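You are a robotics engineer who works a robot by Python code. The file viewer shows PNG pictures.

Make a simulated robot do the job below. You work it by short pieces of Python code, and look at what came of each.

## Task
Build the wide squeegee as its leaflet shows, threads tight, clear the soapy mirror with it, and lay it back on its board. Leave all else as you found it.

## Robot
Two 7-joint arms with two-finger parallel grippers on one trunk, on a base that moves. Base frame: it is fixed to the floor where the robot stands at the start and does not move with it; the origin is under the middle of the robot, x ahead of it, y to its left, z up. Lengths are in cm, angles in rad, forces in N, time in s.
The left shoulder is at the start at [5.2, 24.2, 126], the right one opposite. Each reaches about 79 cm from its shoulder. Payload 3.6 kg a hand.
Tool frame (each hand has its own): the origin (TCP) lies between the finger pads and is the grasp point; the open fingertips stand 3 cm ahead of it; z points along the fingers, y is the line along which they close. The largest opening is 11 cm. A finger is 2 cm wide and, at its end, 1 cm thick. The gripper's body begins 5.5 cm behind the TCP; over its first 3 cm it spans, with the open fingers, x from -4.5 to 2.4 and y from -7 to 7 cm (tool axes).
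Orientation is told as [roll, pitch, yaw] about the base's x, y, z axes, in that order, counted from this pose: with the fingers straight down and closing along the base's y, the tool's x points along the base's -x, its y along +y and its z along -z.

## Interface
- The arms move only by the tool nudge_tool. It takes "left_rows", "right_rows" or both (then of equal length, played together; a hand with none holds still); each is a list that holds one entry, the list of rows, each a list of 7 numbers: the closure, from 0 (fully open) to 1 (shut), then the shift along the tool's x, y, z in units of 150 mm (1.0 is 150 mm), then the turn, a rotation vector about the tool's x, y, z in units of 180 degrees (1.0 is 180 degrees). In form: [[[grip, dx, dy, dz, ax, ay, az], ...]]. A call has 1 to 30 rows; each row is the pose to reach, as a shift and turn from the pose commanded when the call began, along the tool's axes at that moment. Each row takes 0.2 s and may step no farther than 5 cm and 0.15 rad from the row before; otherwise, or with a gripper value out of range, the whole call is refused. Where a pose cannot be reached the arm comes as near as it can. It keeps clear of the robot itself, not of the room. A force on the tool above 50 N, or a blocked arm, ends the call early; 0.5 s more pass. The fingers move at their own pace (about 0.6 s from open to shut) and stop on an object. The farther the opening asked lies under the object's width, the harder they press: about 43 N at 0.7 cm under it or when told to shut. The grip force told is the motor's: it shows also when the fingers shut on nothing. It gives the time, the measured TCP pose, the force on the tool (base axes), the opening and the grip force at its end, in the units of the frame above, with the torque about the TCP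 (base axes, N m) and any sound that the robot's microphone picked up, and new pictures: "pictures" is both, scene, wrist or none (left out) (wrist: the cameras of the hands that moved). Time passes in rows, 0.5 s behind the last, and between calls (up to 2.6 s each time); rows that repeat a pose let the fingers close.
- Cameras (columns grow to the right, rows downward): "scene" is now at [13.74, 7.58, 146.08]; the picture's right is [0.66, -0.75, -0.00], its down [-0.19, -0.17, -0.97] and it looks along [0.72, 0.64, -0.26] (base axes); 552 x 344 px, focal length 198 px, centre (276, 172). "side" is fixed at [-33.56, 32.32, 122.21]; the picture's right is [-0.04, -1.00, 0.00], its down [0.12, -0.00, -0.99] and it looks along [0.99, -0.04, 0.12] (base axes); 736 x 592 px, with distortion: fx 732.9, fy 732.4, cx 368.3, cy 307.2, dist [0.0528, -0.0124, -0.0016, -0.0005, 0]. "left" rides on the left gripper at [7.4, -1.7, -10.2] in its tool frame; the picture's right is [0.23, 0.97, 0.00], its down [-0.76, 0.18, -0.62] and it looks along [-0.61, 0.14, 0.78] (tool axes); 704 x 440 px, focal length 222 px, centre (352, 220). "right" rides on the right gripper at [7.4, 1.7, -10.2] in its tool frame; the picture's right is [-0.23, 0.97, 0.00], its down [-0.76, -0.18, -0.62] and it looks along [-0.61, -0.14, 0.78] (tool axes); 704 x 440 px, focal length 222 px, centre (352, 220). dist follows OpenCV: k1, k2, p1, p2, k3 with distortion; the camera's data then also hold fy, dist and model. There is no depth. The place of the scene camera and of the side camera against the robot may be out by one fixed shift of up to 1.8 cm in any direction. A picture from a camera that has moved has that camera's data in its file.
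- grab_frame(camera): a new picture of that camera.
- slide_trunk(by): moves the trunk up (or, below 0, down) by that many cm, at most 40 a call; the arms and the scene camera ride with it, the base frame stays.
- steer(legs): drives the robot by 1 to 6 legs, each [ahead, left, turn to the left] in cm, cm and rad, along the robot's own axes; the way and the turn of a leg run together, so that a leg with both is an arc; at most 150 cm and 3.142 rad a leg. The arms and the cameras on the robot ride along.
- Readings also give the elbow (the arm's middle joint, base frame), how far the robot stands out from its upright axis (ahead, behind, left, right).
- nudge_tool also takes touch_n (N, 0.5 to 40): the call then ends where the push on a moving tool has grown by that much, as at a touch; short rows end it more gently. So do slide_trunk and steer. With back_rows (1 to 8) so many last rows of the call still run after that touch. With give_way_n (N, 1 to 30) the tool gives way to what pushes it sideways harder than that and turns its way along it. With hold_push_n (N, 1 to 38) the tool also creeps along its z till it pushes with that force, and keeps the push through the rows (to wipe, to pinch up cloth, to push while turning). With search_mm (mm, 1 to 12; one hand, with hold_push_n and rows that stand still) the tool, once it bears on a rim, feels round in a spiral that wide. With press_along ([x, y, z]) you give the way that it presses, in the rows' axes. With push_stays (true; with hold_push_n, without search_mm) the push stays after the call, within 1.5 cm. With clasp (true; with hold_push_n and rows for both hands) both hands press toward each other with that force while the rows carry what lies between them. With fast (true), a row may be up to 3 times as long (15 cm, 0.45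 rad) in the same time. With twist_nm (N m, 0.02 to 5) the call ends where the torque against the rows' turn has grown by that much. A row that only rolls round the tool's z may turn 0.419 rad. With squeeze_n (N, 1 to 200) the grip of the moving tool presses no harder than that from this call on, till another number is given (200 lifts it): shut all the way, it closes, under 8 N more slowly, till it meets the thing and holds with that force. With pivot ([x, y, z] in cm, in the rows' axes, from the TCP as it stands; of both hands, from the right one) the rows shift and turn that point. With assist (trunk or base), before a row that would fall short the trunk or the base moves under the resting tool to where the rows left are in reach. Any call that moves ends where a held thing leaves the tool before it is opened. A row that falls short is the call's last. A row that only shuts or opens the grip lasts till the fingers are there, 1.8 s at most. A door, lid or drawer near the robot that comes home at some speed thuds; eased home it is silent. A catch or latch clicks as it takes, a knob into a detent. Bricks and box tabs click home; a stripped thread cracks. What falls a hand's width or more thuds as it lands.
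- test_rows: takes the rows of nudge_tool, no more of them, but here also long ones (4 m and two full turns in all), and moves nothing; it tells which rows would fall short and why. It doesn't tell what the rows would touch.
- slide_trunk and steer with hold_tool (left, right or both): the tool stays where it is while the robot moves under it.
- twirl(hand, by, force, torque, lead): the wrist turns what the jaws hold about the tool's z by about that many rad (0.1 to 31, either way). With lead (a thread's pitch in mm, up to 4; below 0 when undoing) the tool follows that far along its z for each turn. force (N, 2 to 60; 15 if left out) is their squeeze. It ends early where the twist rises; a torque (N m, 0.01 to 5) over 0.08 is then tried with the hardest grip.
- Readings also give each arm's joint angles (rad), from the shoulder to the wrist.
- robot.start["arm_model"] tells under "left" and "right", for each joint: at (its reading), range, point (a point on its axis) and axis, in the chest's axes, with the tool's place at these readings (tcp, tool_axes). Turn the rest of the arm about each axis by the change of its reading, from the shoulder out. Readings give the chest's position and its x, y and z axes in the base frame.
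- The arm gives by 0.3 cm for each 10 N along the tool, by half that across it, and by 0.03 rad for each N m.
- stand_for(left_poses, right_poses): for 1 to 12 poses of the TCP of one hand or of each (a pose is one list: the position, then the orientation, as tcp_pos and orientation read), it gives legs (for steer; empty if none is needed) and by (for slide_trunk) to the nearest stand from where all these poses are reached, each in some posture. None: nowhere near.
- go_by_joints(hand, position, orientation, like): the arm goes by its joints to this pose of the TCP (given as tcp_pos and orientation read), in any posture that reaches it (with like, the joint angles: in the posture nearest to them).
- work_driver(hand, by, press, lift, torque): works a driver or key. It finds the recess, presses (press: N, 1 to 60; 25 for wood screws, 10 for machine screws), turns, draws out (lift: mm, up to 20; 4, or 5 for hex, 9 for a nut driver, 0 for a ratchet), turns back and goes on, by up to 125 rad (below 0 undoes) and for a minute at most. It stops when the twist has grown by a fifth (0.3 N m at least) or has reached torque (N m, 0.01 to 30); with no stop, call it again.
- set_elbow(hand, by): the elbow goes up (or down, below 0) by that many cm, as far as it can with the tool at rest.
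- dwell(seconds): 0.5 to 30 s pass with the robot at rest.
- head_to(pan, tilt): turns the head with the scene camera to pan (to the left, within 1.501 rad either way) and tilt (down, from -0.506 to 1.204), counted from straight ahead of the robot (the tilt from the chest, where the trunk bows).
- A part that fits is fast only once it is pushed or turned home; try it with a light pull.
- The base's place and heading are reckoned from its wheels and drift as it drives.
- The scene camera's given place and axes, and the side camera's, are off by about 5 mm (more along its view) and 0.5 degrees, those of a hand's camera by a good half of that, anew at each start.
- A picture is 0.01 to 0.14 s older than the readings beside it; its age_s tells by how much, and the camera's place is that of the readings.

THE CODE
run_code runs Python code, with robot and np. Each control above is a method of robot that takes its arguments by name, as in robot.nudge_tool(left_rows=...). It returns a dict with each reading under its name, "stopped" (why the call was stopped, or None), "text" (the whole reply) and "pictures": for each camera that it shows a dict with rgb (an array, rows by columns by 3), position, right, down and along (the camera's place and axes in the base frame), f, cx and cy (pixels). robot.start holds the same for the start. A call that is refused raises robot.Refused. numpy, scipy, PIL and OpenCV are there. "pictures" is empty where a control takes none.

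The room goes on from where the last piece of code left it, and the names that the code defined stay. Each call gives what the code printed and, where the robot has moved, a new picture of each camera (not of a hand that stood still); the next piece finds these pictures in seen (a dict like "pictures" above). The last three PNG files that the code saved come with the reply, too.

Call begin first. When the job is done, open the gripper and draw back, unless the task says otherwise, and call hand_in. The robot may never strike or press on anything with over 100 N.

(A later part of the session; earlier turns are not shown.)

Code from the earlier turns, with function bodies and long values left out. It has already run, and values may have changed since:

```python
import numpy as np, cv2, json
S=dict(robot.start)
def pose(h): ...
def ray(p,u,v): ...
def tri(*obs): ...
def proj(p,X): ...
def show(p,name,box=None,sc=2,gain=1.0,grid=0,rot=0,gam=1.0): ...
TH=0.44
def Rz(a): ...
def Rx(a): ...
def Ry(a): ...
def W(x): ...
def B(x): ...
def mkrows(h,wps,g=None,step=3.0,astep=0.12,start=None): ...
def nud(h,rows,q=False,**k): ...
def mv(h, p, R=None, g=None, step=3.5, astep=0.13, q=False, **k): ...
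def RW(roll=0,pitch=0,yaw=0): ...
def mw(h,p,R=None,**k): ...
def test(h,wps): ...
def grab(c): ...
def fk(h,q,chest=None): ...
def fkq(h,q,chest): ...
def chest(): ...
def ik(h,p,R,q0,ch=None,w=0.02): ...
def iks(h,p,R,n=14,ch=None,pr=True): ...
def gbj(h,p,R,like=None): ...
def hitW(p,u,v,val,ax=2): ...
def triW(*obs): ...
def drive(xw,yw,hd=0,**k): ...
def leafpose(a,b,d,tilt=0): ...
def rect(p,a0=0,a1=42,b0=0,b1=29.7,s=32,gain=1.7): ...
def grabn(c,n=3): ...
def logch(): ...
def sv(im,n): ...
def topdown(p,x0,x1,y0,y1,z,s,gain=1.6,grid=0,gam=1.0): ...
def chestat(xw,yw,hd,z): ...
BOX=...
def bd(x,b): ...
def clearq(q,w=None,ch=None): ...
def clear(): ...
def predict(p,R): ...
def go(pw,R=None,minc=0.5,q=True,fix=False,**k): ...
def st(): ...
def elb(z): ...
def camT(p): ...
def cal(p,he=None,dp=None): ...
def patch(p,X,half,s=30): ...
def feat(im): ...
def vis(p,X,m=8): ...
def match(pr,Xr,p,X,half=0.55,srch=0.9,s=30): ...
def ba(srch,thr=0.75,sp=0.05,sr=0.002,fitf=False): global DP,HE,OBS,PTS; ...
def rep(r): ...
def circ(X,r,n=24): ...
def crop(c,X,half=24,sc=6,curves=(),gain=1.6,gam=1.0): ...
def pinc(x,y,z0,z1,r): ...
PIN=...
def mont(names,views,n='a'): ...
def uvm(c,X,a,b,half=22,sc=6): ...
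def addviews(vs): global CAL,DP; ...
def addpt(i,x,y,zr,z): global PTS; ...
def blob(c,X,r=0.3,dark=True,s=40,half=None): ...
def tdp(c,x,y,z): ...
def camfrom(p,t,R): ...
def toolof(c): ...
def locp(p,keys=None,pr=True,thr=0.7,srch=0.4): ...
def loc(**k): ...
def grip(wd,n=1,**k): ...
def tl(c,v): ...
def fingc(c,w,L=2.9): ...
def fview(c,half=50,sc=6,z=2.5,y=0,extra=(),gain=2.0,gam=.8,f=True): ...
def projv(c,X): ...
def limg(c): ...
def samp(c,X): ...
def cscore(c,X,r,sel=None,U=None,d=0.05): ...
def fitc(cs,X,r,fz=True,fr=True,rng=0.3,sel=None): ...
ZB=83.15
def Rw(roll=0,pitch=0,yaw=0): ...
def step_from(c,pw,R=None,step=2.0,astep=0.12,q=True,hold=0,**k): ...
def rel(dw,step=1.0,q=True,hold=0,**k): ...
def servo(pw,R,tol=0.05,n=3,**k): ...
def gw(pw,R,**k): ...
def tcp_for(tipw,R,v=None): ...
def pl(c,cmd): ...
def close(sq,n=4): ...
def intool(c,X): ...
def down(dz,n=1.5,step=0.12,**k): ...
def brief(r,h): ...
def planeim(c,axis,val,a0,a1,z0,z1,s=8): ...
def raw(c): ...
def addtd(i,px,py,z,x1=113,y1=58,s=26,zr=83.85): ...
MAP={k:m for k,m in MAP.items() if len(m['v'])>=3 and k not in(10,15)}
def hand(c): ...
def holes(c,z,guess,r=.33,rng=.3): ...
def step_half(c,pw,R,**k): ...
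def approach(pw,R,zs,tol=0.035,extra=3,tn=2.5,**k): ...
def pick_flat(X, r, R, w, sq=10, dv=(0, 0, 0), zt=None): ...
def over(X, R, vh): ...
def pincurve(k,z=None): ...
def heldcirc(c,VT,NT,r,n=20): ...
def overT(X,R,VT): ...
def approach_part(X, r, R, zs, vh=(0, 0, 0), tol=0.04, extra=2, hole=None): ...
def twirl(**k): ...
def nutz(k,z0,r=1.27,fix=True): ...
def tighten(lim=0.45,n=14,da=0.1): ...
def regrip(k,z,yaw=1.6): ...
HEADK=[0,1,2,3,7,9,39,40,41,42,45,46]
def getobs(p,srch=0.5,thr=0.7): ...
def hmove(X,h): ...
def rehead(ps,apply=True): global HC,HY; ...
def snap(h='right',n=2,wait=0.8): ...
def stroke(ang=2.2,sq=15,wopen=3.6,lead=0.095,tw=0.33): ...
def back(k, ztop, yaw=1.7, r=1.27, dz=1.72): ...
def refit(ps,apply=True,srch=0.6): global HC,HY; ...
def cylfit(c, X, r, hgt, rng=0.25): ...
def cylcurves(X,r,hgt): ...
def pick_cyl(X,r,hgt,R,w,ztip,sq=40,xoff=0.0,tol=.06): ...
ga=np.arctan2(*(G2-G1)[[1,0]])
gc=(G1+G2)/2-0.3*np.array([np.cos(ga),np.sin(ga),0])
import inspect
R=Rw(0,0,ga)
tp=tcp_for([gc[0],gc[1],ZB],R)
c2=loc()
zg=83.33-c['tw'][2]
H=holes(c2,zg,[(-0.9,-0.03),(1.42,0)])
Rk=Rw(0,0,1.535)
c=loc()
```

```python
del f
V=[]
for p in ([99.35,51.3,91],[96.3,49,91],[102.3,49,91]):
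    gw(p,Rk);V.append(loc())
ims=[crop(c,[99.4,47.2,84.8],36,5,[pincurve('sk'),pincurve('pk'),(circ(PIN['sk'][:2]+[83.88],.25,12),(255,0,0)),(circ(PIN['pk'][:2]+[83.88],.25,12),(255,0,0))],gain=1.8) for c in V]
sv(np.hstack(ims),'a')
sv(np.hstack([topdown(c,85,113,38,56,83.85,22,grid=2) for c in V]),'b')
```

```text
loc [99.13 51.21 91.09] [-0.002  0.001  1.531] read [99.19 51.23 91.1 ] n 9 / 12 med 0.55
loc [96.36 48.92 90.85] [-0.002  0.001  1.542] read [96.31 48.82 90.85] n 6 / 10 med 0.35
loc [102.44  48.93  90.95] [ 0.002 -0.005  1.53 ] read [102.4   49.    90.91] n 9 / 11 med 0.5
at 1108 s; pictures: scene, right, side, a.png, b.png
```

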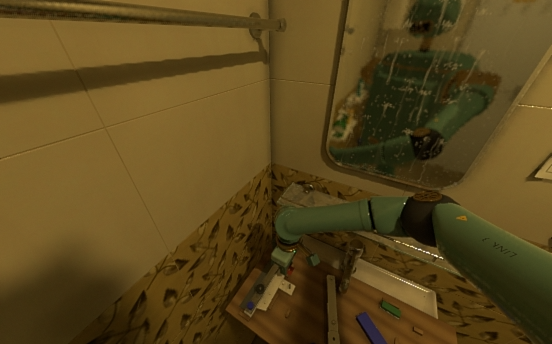

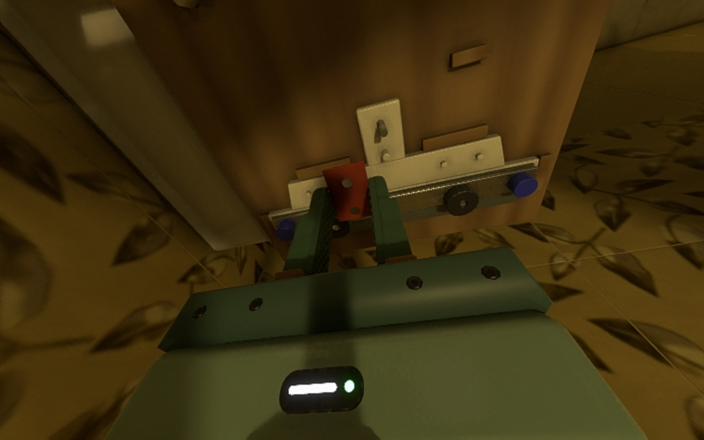

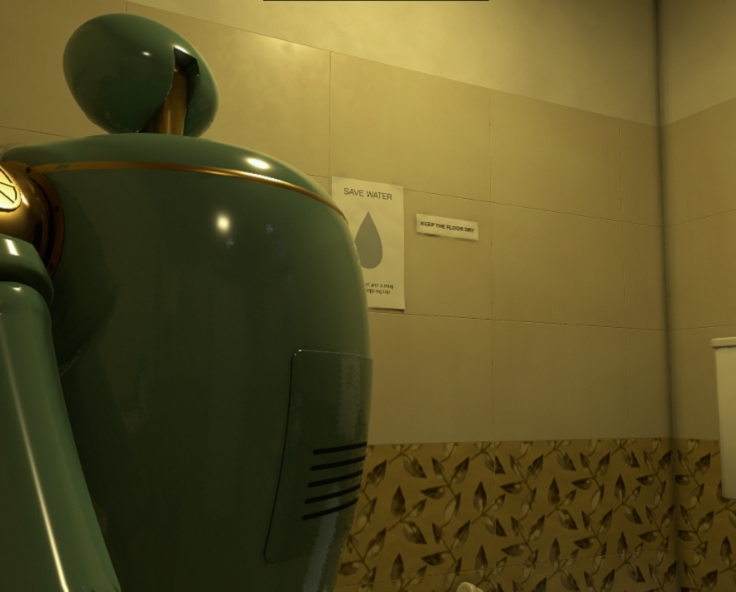

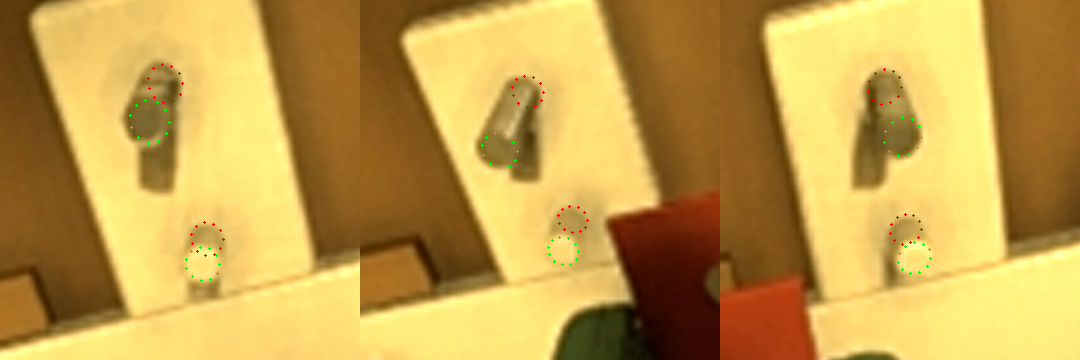

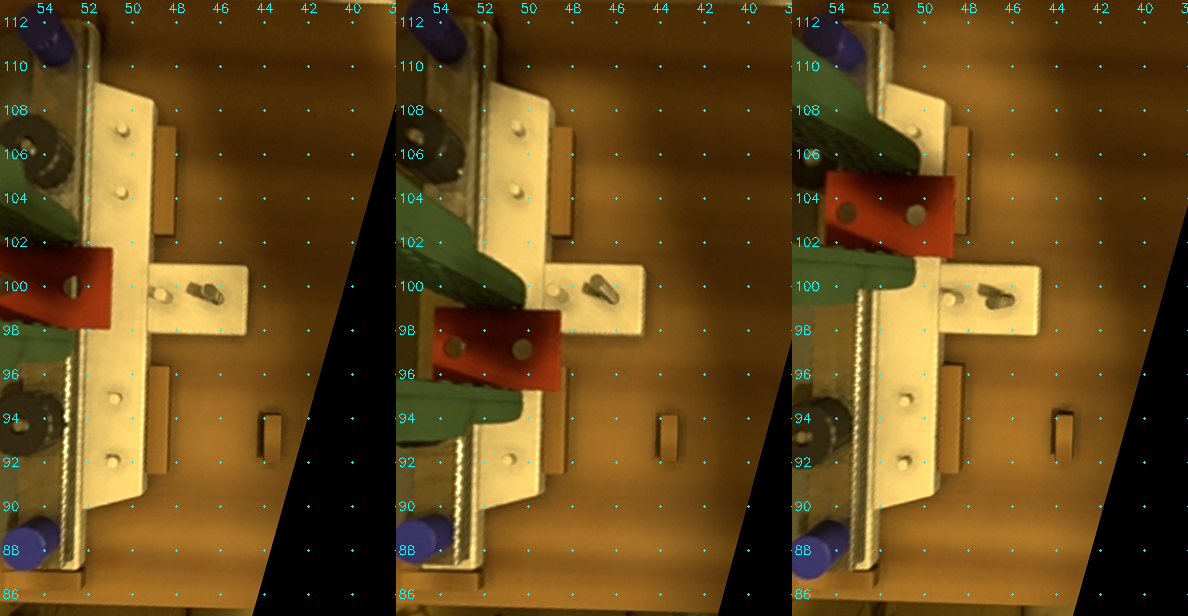

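```python
def newfeat(k,X,V,head=False,zs=None):
    X=np.array(X,float);c0=V[0];uv=proj(c0,B(X));o,d=ray(c0,*uv);o=Rz(-TH)@o;d=Rz(-TH)@d
    for it in range(3):
        X=o+d*(X[2]-o[2])/d[2];obs=[(c0,uv)]
        for c in V[1:]:
            if not vis(c,X,5): continue
            u,sc=match(c0,X,c,X,srch=.5)
            if sc>.75: obs.append((c,u))
        if len(obs)<2: print(k,'no match');return
        Y,e=triW(*[(c,u[0],u[1]) for c,u in obs]);X=np.array(Y,float)
    MAP[k]=dict(X=X,v=obs);print(k,X.round(2),np.round(e,3),len(obs))
    if head and k not in HEADK: HEADK.append(k)
def moreviews(V):
    for c in V:
        n=0
        for k,m in MAP.items():
            if not vis(c,m['X'],5) or np.linalg.norm(B(m['X'])-c['position'])>25: continue
            best=(None,0)
            for cr,uv in sorted(m['v'],key=lambda v:np.linalg.norm(v[0]['position']-c['position']))[:3]:
                o,d=ray(cr,*uv);o=Rz(-TH)@o;d=Rz(-TH)@d;Xr=o+d*(m['X'][2]-o[2])/d[2]
                u,sc=match(cr,Xr,c,m['X'],srch=.4)
                if sc>best[1]: best=(u,sc)
            if best[1]>.75 and np.linalg.norm(best[0]-proj(c,B(m['X'])))<.7 and best[1]<.999: m['v'].append((c,best[0]));n+=1
        print('views added',n)
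newfeat(50,[94.1,43.6,83.8],V);newfeat(51,[92.2,43.7,83.8],V)
newfeat(52,[106.9,50.25,84.2],V[:2],True)
newfeat(53,[89.05,53.77,85.9],V,True)
newfeat(54,[87.3,52.4,84.3],V,True)
newfeat(55,[90.1,51.9,83.87],V,True)
newfeat(56,[109.1,51.2,83.87],V[:2],True)
moreviews(V)
for c in V: locp(c)
```

```text
50 [94.11 43.61 83.8 ] [0.01 0.02 0.02] 3
51 [92.17 43.72 83.54] [0.05 0.01 0.04] 3
52 no match
53 [88.96 53.89 85.72] [0. 0.] 2
54 [87.01 52.67 83.78] [0.01 0.01] 2
55 [90.1  51.92 83.84] [0. 0.] 2
56 no match
views added 11
views added 9
views added 12
loc [99.14 51.21 91.1 ] [-0.003  0.001  1.53 ] read [99.19 51.23 91.1 ] n 12 / 17 med 0.4
loc [96.36 48.9  90.9 ] [-0.003  0.003  1.54 ] read [96.31 48.82 90.85] n 9 / 11 med 0.4
loc [102.44  48.91  91.01] [-0.001 -0.003  1.529] read [102.4   49.    90.91] n 15 / 16 med 0.5
at 1108 s; pictures: none, as the robot has not moved
```

```python
H=holes(V[1],zg,[(-0.9,-0.03),(1.42,0)]);print(H)
h0,h1=H[0][0],H[1][0]
sk=np.array(PIN['sk'][:2])+[.02,0];pk=np.array(PIN['pk'][:2])+[0,0.02]
yaw=np.arctan2(*(pk-sk)[::-1])-np.arctan2(h1[1]-h0[1],h1[0]-h0[0]);Rk=Rw(0,0,yaw)
tp=over(np.r_[(sk+pk)/2,0],Rk,(h0+h1)/2);print(yaw,tp)
gw([tp[0],tp[1],90.8],Rk)
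c=approach(tp[:2],Rk,[90.2,89.7,89.35])
sv(fview(c,40,8,extra=[pincurve('sk'),pincurve('pk')]),'a')
```

```text
[(array([-0.932, -0.038, -2.649]), np.float64(0.3476487251895384)), (array([ 1.31 , -0.05 , -2.649]), np.float64(0.32939346010578946))]
1.5454572609570738 [99.333 47.044  2.649]
 z 90.17 err [0.005 0.034] [-0.     0.004  0.003] n 5 F [-0.46  0.44  0.2 ]
 z 89.75 err [0.001 0.027] [ 0.001  0.004 -0.006] n 6 F [ 0.52  0.64 -0.4 ]
 z 89.43 err [-0.005 -0.1  ] [-0.003  0.001  0.   ] n 5 F [-0.34 -0.72 -0.3 ]
 z 89.28 err [0.014 0.024] [-0.003 -0.     0.001] n 5 F [ 0.03  0.54 -0.5 ]
at 1116 s; pictures: scene, right, side, a.png
```

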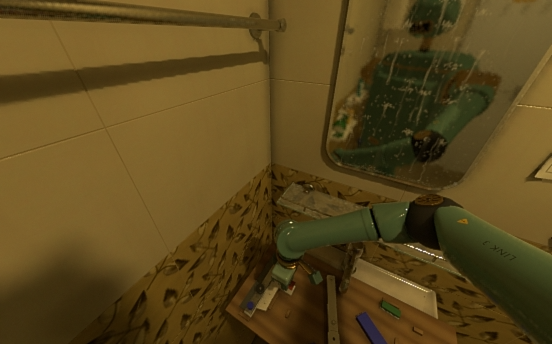

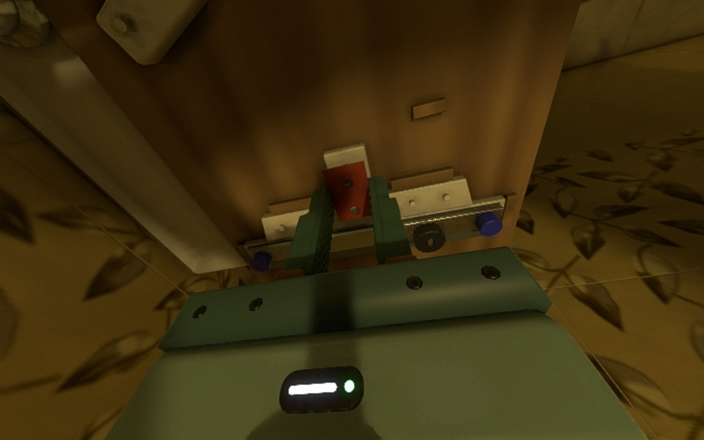

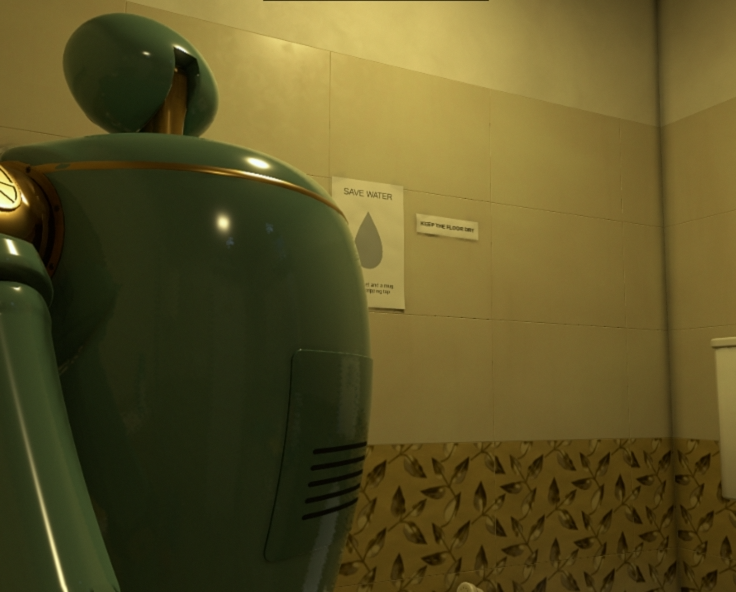

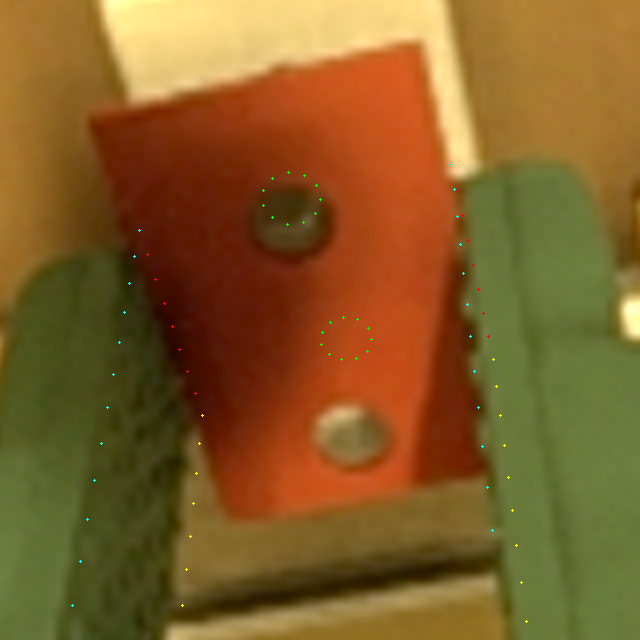

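```python
h0=np.array([-.91,-.04,zg]);h1=np.array([1.42,-.025,zg])
yaw=np.arctan2(*(pk-sk)[::-1])-np.arctan2(h1[1]-h0[1],h1[0]-h0[0]);Rk=Rw(0,0,yaw)
tp=over(np.r_[(sk+pk)/2,0],Rk,(h0+h1)/2);print(yaw,tp)
c=approach(tp[:2],Rk,[89.3],tol=.04,extra=2)
r=step_half(c,[tp[0],tp[1],88.6],Rk,step=.1,touch_n=1.5);c=loc();print(c['F'])
sv(fview(c,40,8,extra=[pincurve('sk'),pincurve('pk')]),'a')
```

```text
1.5333617144751504 [99.34  46.978  2.649]
 z 89.32 err [ 0.005 -0.084] [ 0.    -0.008 -0.004] n 5 F [ 0.26  0.54 -0.3 ]
 z 89.39 err [0.017 0.074] [ 0.002 -0.     0.002] n 5 F [-0.59  0.17 -1.1 ]
 z 89.31 err [ 0.011 -0.012] [ 0.003 -0.001  0.002] n 5 F [-0.09  0.04  0.4 ]
right W [99.38 46.91 89.05] ori [0.001 0.002 1.533] F [ 0.2  -0.76 -0.2 ] M [-0.02 -0.01  0.  ] w 2.74 elb [104.  22. 123.] ["stopped in row 6 (right hand): the force on the tool changed by as much as was asked; the commanded pose now lies on the row's line, as far along as the tool got"]
loc [99.39 47.04 88.99] [-0.     0.004  1.532] read [99.41 46.93 89.  ] n 5 / 6 med 0.5
[-0.23  0.44  1.  ]
at 1124 s; pictures: scene, right, side, a.png
```

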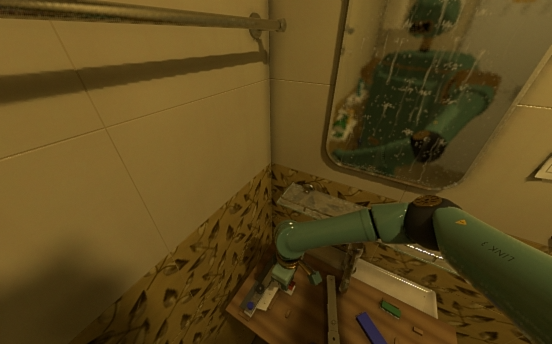

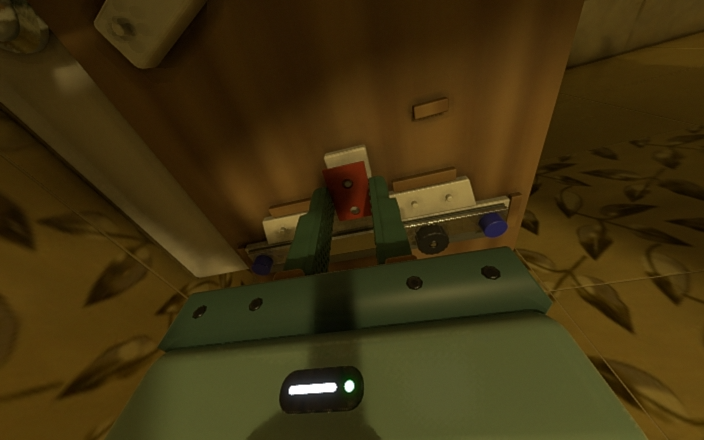

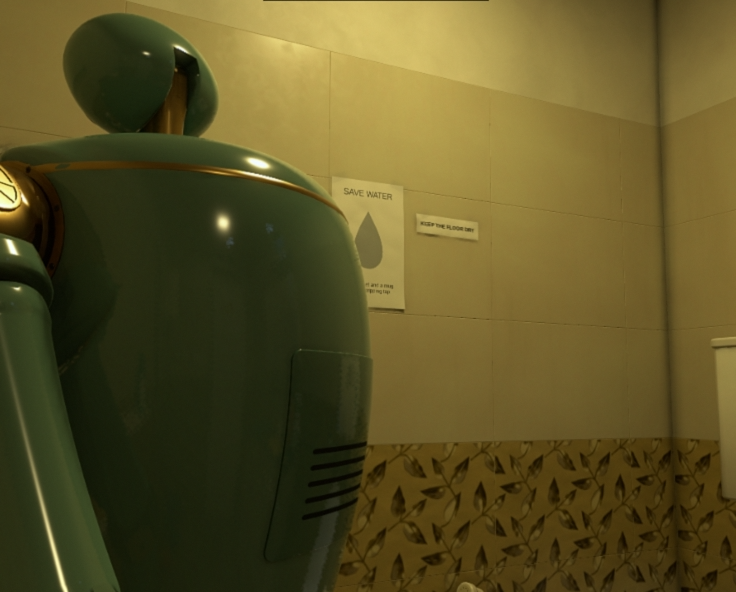

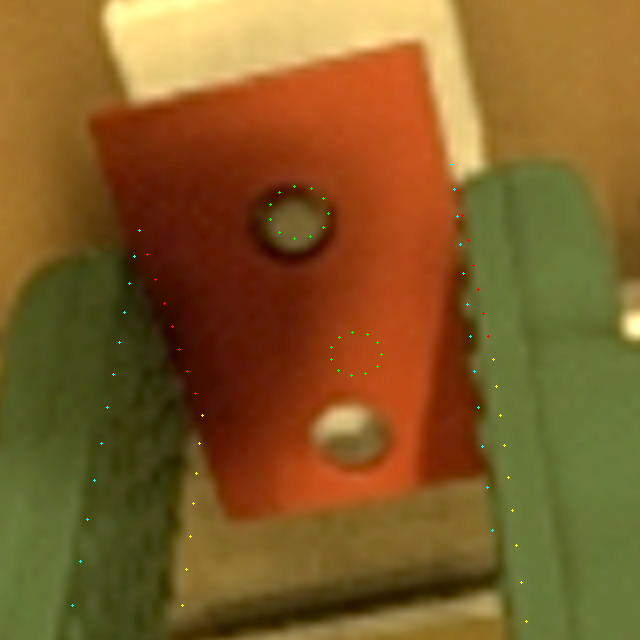

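```python
r=step_half(c,[tp[0],tp[1],88.2],Rk,step=.1,touch_n=2.5);c=loc();print(c['F'])
ims=[fview(c,36,7,extra=[pincurve('sk'),pincurve('pk')],f=False)]
if not r['stopped']:
    r=step_half(c,[tp[0],tp[1],87.5],Rk,step=.1,touch_n=2.5);c=loc();print(c['F'])
    ims.append(fview(c,36,7,extra=[pincurve('sk'),pincurve('pk')],f=False))
sv(np.hstack(ims),'a')
```

```text
right W [99.36 46.86 88.5 ] ori [0.001 0.002 1.533] F [ 0.09 -0.04  0.2 ] M [ 0.03  0.02 -0.02] w 2.74 elb [104.  22. 122.] ["stopped in row 8 (right hand): the force on the tool changed by as much as was asked; the commanded pose now lies on the row's line, as far along as the tool got"]
loc [99.29 46.98 88.5 ] [-0.     0.002  1.532] read [99.32 46.86 88.49] n 3 / 6 med 0.75
[0.71 2.21 0.8 ]
at 1126 s; pictures: scene, right, side, a.png
```

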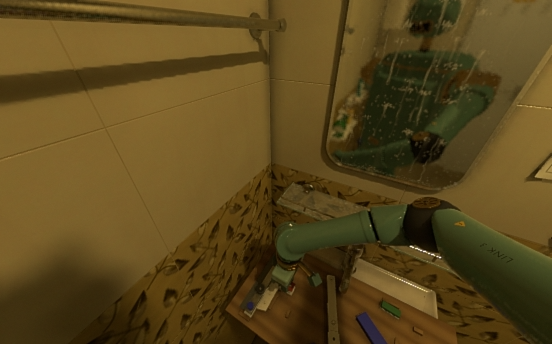

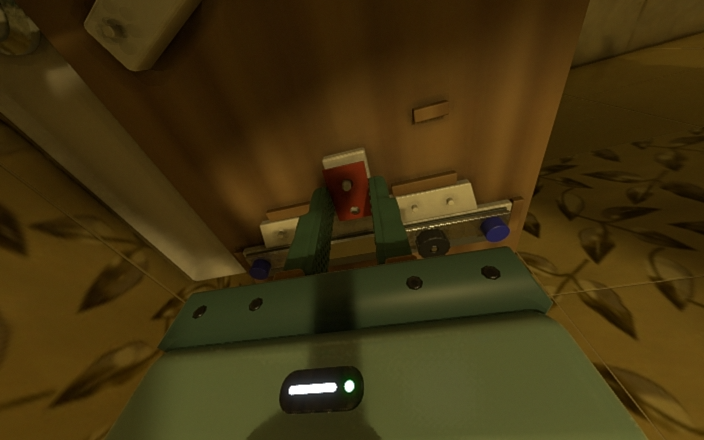

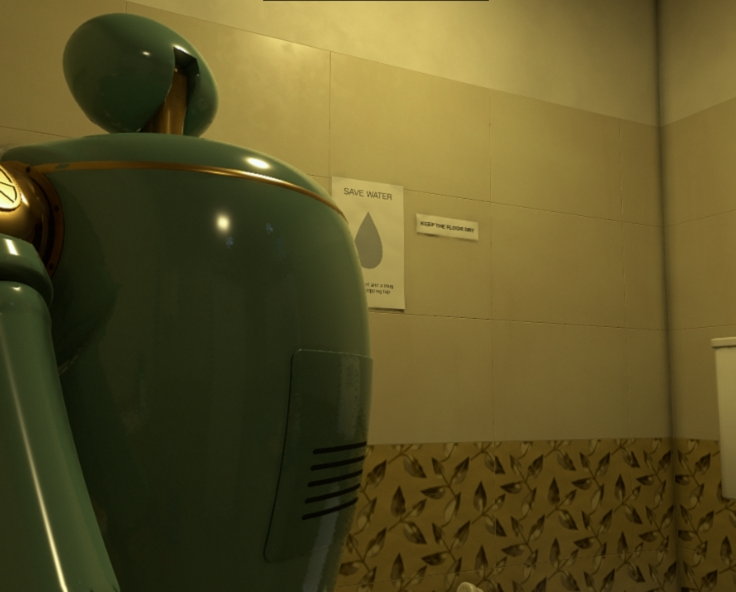

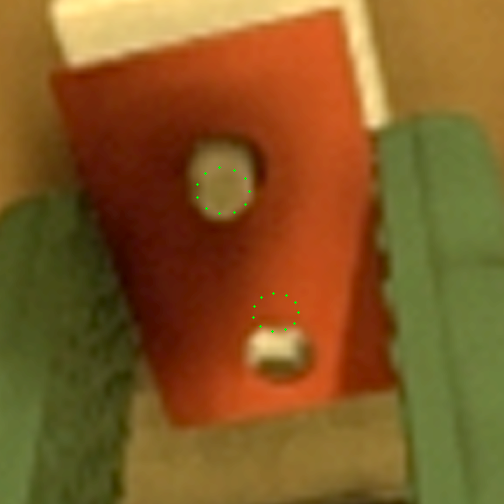

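```python
tp2=tp+[0.02,0.08,0]
ims=[]
for z in (88.1,87.5,86.5):
    r=step_half(c,[tp2[0],tp2[1],z],Rk,step=.1,touch_n=3);c=loc();print(c['F'])
    ims.append(fview(c,36,5,extra=[pincurve('sk'),pincurve('pk')],f=False))
    if r['stopped']: break
sv(np.hstack(ims),'a')
```

```text
loc [99.33 47.03 88.06] [-0.     0.002  1.532] read [99.24 46.99 88.09] n 1 / 6 med 0.9
[-0.28  0.57  0.  ]
right W [99.62 46.97 87.68] ori [0.002 0.002 1.532] F [ 0.05 -0.13  0.8 ] M [ 0.    0.03 -0.01] w 2.74 elb [104.  23. 121.] ["stopped in row 6 (right hand): the force on the tool changed by as much as was asked; the commanded pose now lies on the row's line, as far along as the tool got"]
loc [99.45 47.14 87.69] [0.001 0.002 1.532] read [99.62 46.98 87.68] n 2 / 6 med 0.8
[-0.96  0.78 -0.5 ]
at 1131 s; pictures: scene, right, side, a.png
```

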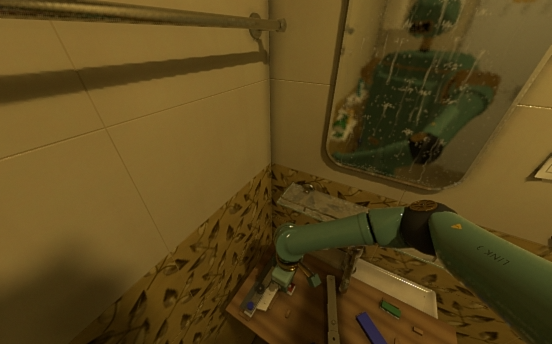

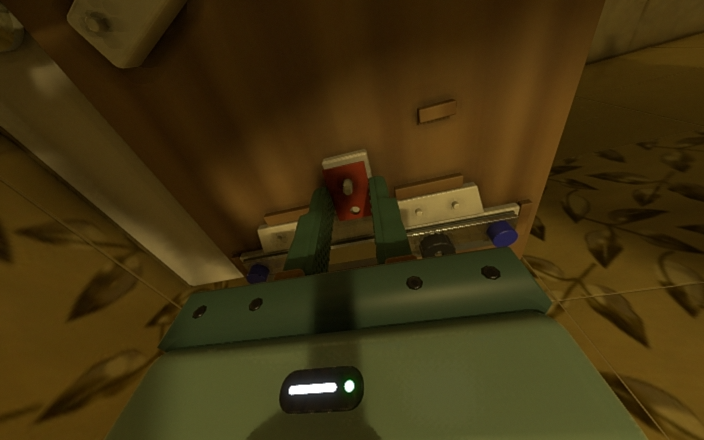

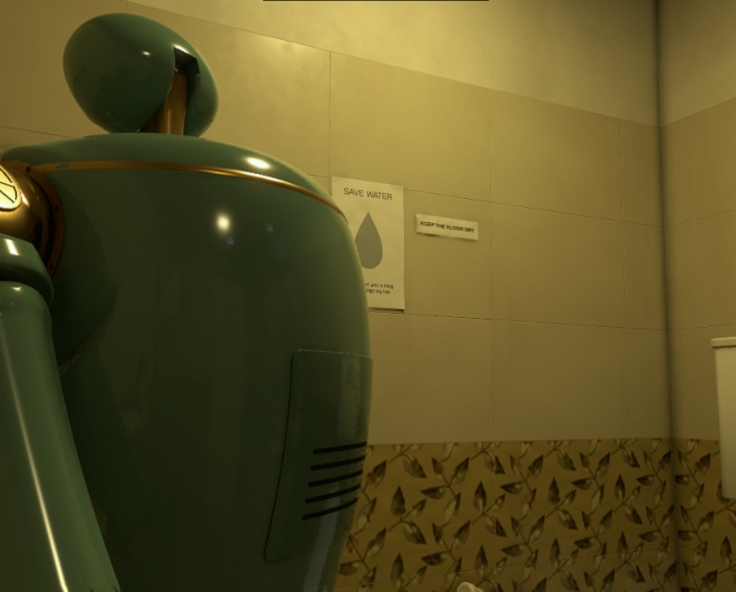

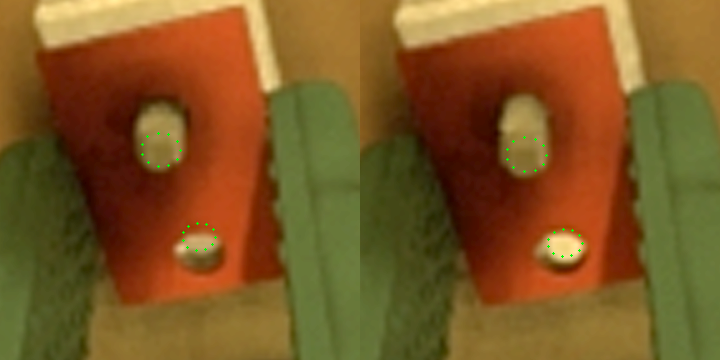

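```python
for i in range(3):
    r=down(max(0.1,W(S['right_tcp_pos'])[2]-86.45) if 'right_tcp_pos' in S else 1.2,3,step=.1,q=False)
    if W(r['right_tcp_pos'])[2]<86.85: break
c=loc();print(c['F'])
sv(fview(c,40,7,extra=[pincurve('sk'),pincurve('pk')],f=False),'a')
```

```text
right W [99.64 46.98 87.65] ori [0.    0.002 1.532] F [-0.21 -0.68  0.1 ] M [-0.03 -0.02 -0.01] w 2.74 elb [104.  23. 122.] ["stopped in row 2 (right hand): the force on the tool changed by as much as was asked; the commanded pose now lies on the row's line, as far along as the tool got"]
right W [99.46 47.1  86.73] ori [-0.006 -0.003  1.533] F [-0.36  0.17  1.3 ] M [-0.02  0.05  0.  ] w 2.74 elb [103.  23. 121.] ["stopped in row 12 (right hand): the force on the tool changed by as much as was asked; the commanded pose now lies on the row's line, as far along as the tool got"]
loc [99.42 47.08 86.73] [-0.005 -0.002  1.532] read [99.46 47.1  86.72] n 3 / 5 med 0.6
[ 0.28 -0.35  0.1 ]
at 1136 s; pictures: scene, right, side, a.png
```

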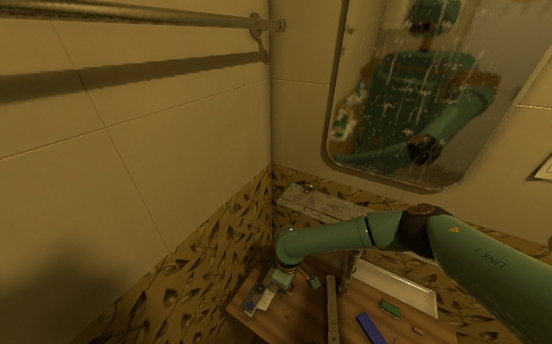

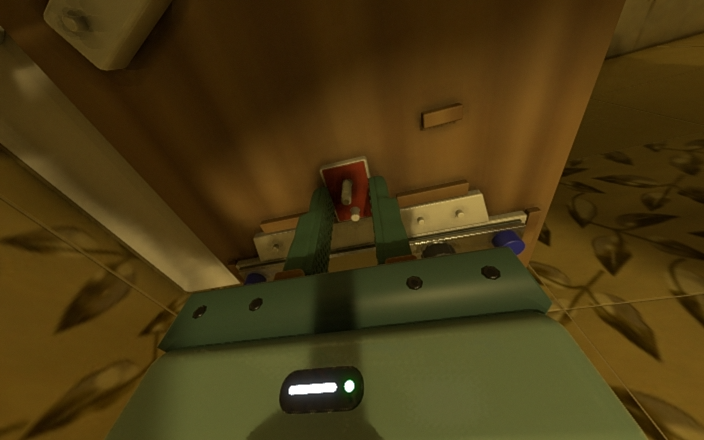

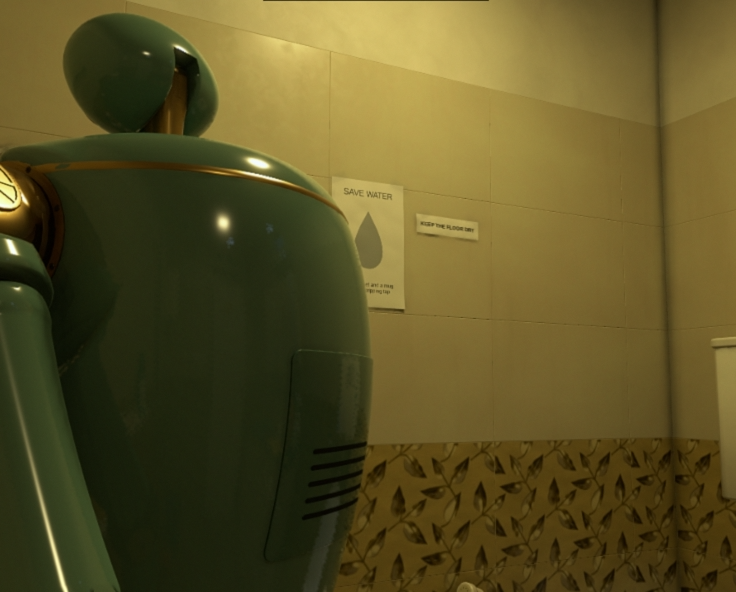

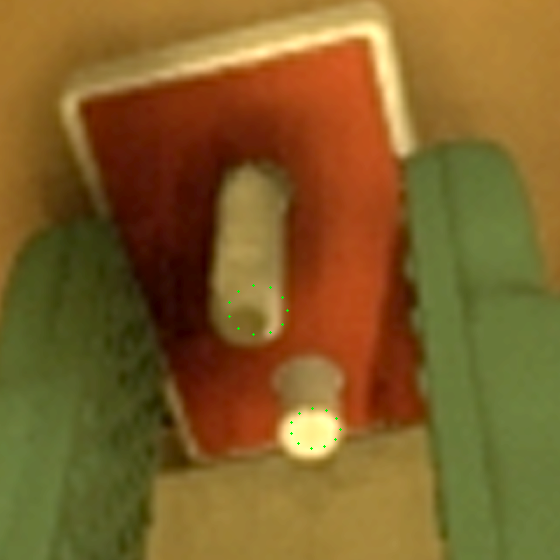

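```python
grip(3.7,4);rel([0,0,4.3],step=1.0)
for k in (45,46): MAP.pop(k,None)
V=[]
grip(6,3)
for p in ([99.35,51.3,91],[96.3,49,91],[102.3,49,91]):
    gw(p,Rk);V.append(snap())
refit(V)
V=[locp(p) for p in V]
ims=[crop(c,[99.4,47.2,84.8],36,5,[pincurve('sk'),pincurve('pk')],gain=1.8) for c in V]
sv(np.hstack(ims),'a')
print({k:np.round(v,2) for k,v in PIN.items() if k in('sk','pk')})
elb(124);st()
```

```text
head [ 0.001 -0.033  0.01 ] board [0.008 0.003 0.002] [15, 12, 16] [[-0.0, 0.03, -0.03], [0.04, -0.01, -0.02], [-0.04, -0.02, -0.03]]
loc [99.46 51.21 90.85] [ 0.002 -0.005  1.533] read [99.45 51.27 90.85] n 11 / 15 med 0.5
loc [96.46 49.07 91.01] [-0.002  0.003  1.532] read [96.43 49.12 90.99] n 8 / 10 med 0.4
loc [102.44  48.77  90.97] [-0.001  0.003  1.543] read [102.47  48.72  91.01] n 12 / 15 med 0.4
{'sk': array([99.4 , 46.06, 83.85, 86.26,  0.25]), 'pk': array([99.47, 48.32, 83.85, 85.05,  0.25])}
tcp [102.47  48.72  91.01] [0.    0.    1.544] F [-1.12  0.2   0.6 ] w 6.03 elb [104.3   23.12 123.18] q [ 1.28  0.39 -1.84  1.33  1.7  -1.33  0.59] (2.8, 'fore', 'glass')
at 1145 s; pictures: scene, right, side, a.png
```

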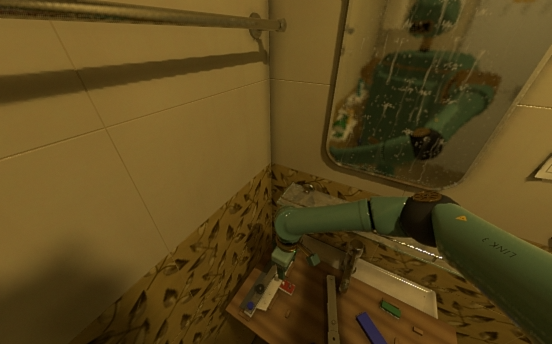

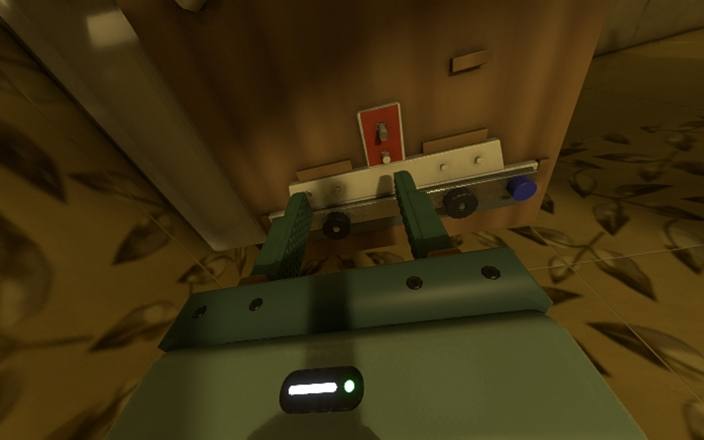

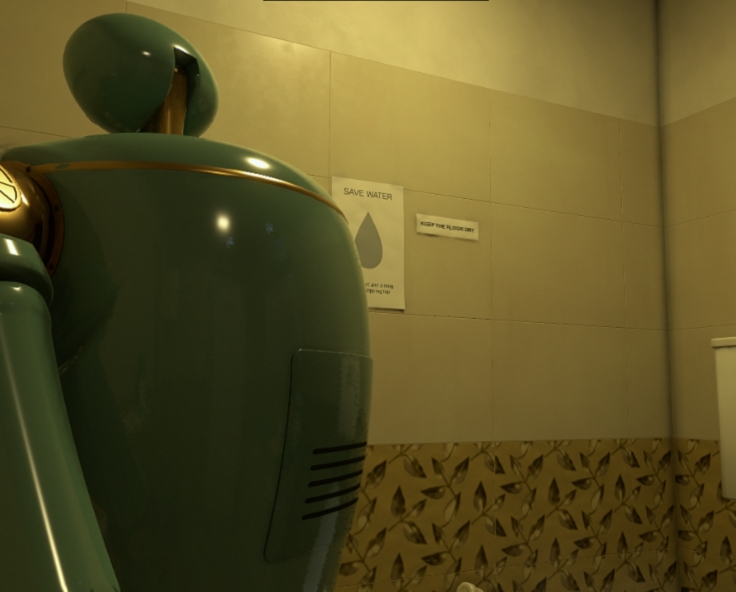

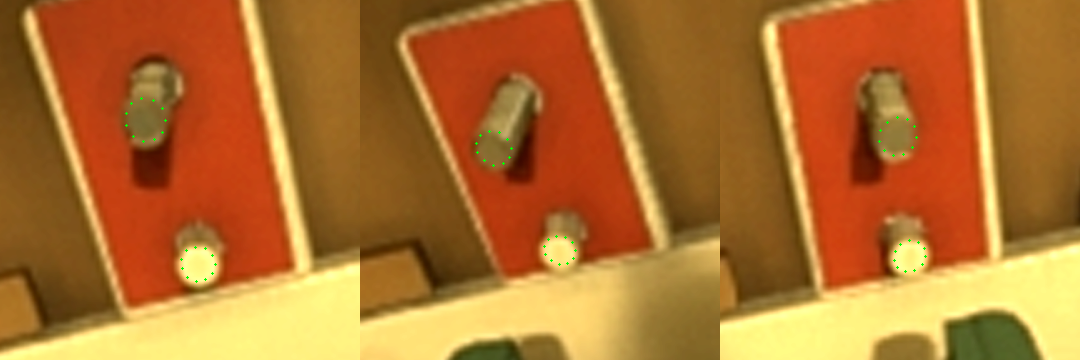

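```python
for k in (0,1): MAP.pop(k,None)
moreviews(V)
grip(5,2)
gw([97,40,94],Rw(0,0,1.0));Rh=Rw(0,0,0.31)
gw([96.5,31.5,93],Rh);c=loc();V1=[c]
sv(topdown(c,85,113,20,42,84.7,34,grid=2),'a')
gw([96.5,35.5,92],Rh);c=loc();V1.append(c)
sv(c['rgb'],'b')
for X in ([91.26,29.77,84.7],[93.45,30.47,84.7]): print(fitc(V1,X,.35))
print(BOX)
```

```text
views added 10
views added 8
views added 10
loc [96.35 31.52 93.11] [-0.001  0.003  0.31 ] read [96.21 31.51 93.12] n 7 / 10 med 0.4
loc [96.74 35.61 92.06] [-0.001 -0.006  0.31 ] read [96.6  35.64 92.1 ] n 8 / 11 med 0.6
(array([91.296, 29.679, 84.534]), np.float64(0.2893157192150148))
(array([93.431, 30.422, 84.926]), np.float64(0.3204795109882589))
{'glass': ([110.0, 5, 105.9], [123, 57.5, 109.0]), 'wallL': ([0, 66.2, 0], [130, 80, 250]), 'wallF': ([119.5, -100, 116], [140, 100, 250]), 'tap': ([112, 28.5, 82], [123, 34.5, 96]), 'spout': ([105, 29.8, 84], [113, 33, 91]), 'lever': ([109, 30.3, 92.5], [117, 32.5, 96.5]), 'wallF2': ([122, -100, 0], [140, 100, 250])}
at 1151 s; pictures: scene, right, side, a.png, b.png
```

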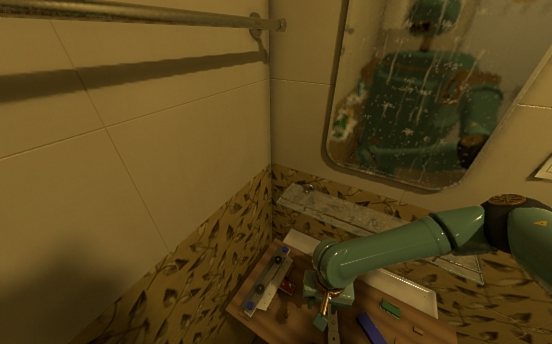

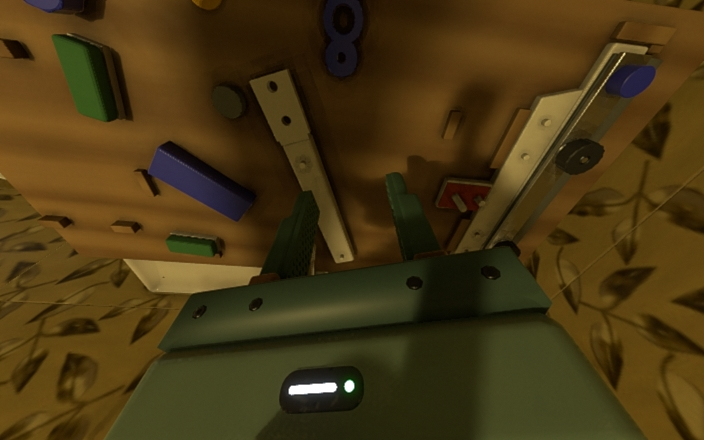

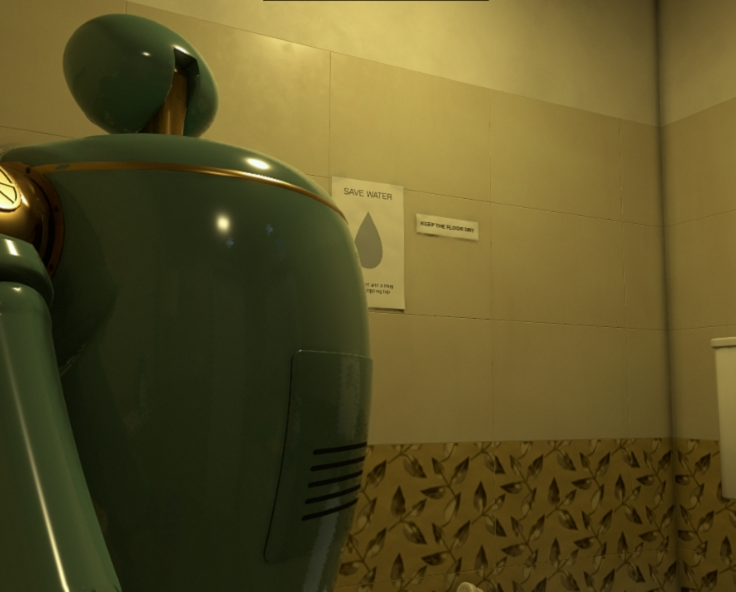

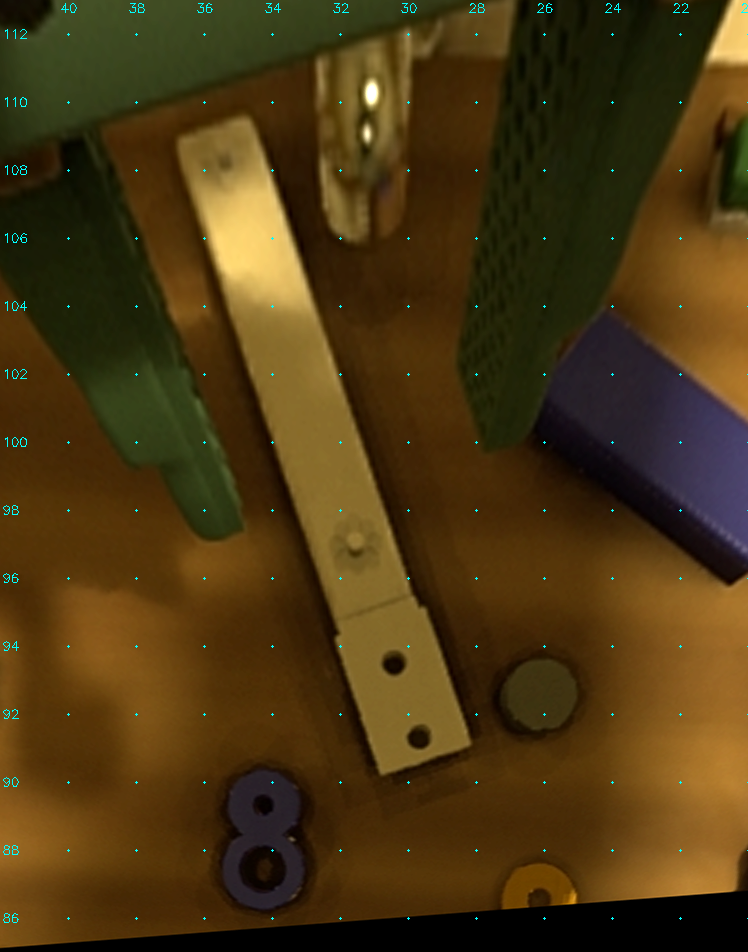

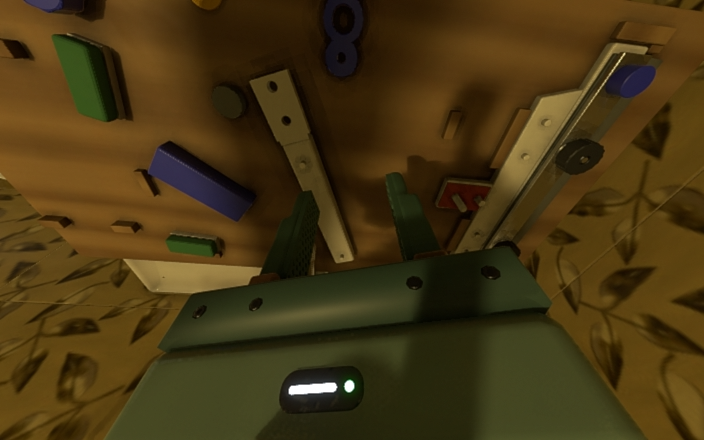

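```python
ha=0.312;hk=np.array([93.45,30.43]);gp=hk+4.0*np.array([np.cos(ha),np.sin(ha)])
Rh=Rw(0,0,ha);grip(4,3)
gw([gp[0],gp[1],89.5],Rh)
c=approach(gp,Rh,[88,86.9,86.25],tol=.06,extra=1)
c0=c
close(40);c=loc();print(c['F'])
H0=holes(c,84.7-c['tw'][2],[(-4.0,0),(-6.3,0)]);print(H0)
rel([0,0,1.0],step=.3)
for k in (20,21,30): MAP.pop(k,None)
c2=loc();print(c2['w'],c2['F'])
zh=84.7-c['tw'][2]
H=holes(c2,zh,[(-4.0,0),(-6.3,0)]);print(H)
sv(np.hstack([topdown(hand(x),-9,9,-4,4,zh,40,grid=1) for x in (c,c2)]),'a')
```

```text
z 88.12 err [-0.134  0.147] [ 0.003 -0.005  0.001] n 6 F [-0.48 -0.55  0.4 ]
 z 86.81 err [-0.125  0.025] [ 0.003 -0.005 -0.   ] n 6 F [-0.09 -0.18  0.  ]
 z 86.22 err [-0.042  0.101] [-0.001  0.002  0.002] n 2 F [-0.86  0.29  0.7 ]
 z 86.25 err [-0.015  0.007] [-0.001  0.002  0.002] n 2 F [ 0.49  0.1  -0.7 ]
closed w 2.32 ff 43.3 F [-0.59  0.39  0.3 ] None
loc [97.27 31.71 86.21] [-0.    -0.003  0.31 ] read [97.25 31.69 86.2 ] n 3 / 4 med 0.35
[ 0.04  0.31 -0.1 ]
[(array([-3.969, -0.095, -1.514]), np.float64(0.35562622930361537)), (array([-6.32 , -0.068, -1.514]), np.float64(0.3022684798388097))]
loc [97.21 31.74 87.22] [-0.001 -0.002  0.307] read [97.06 31.74 87.22] n 3 / 3 med 0.6
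2.32 [ 0.01 -0.45 -0.6 ]
[(array([-3.967, -0.092, -1.514]), np.float64(0.3584993313011814)), (array([-6.328, -0.061, -1.514]), np.float64(0.2960855120214503))]
at 1165 s; pictures: scene, right, side, a.png
```

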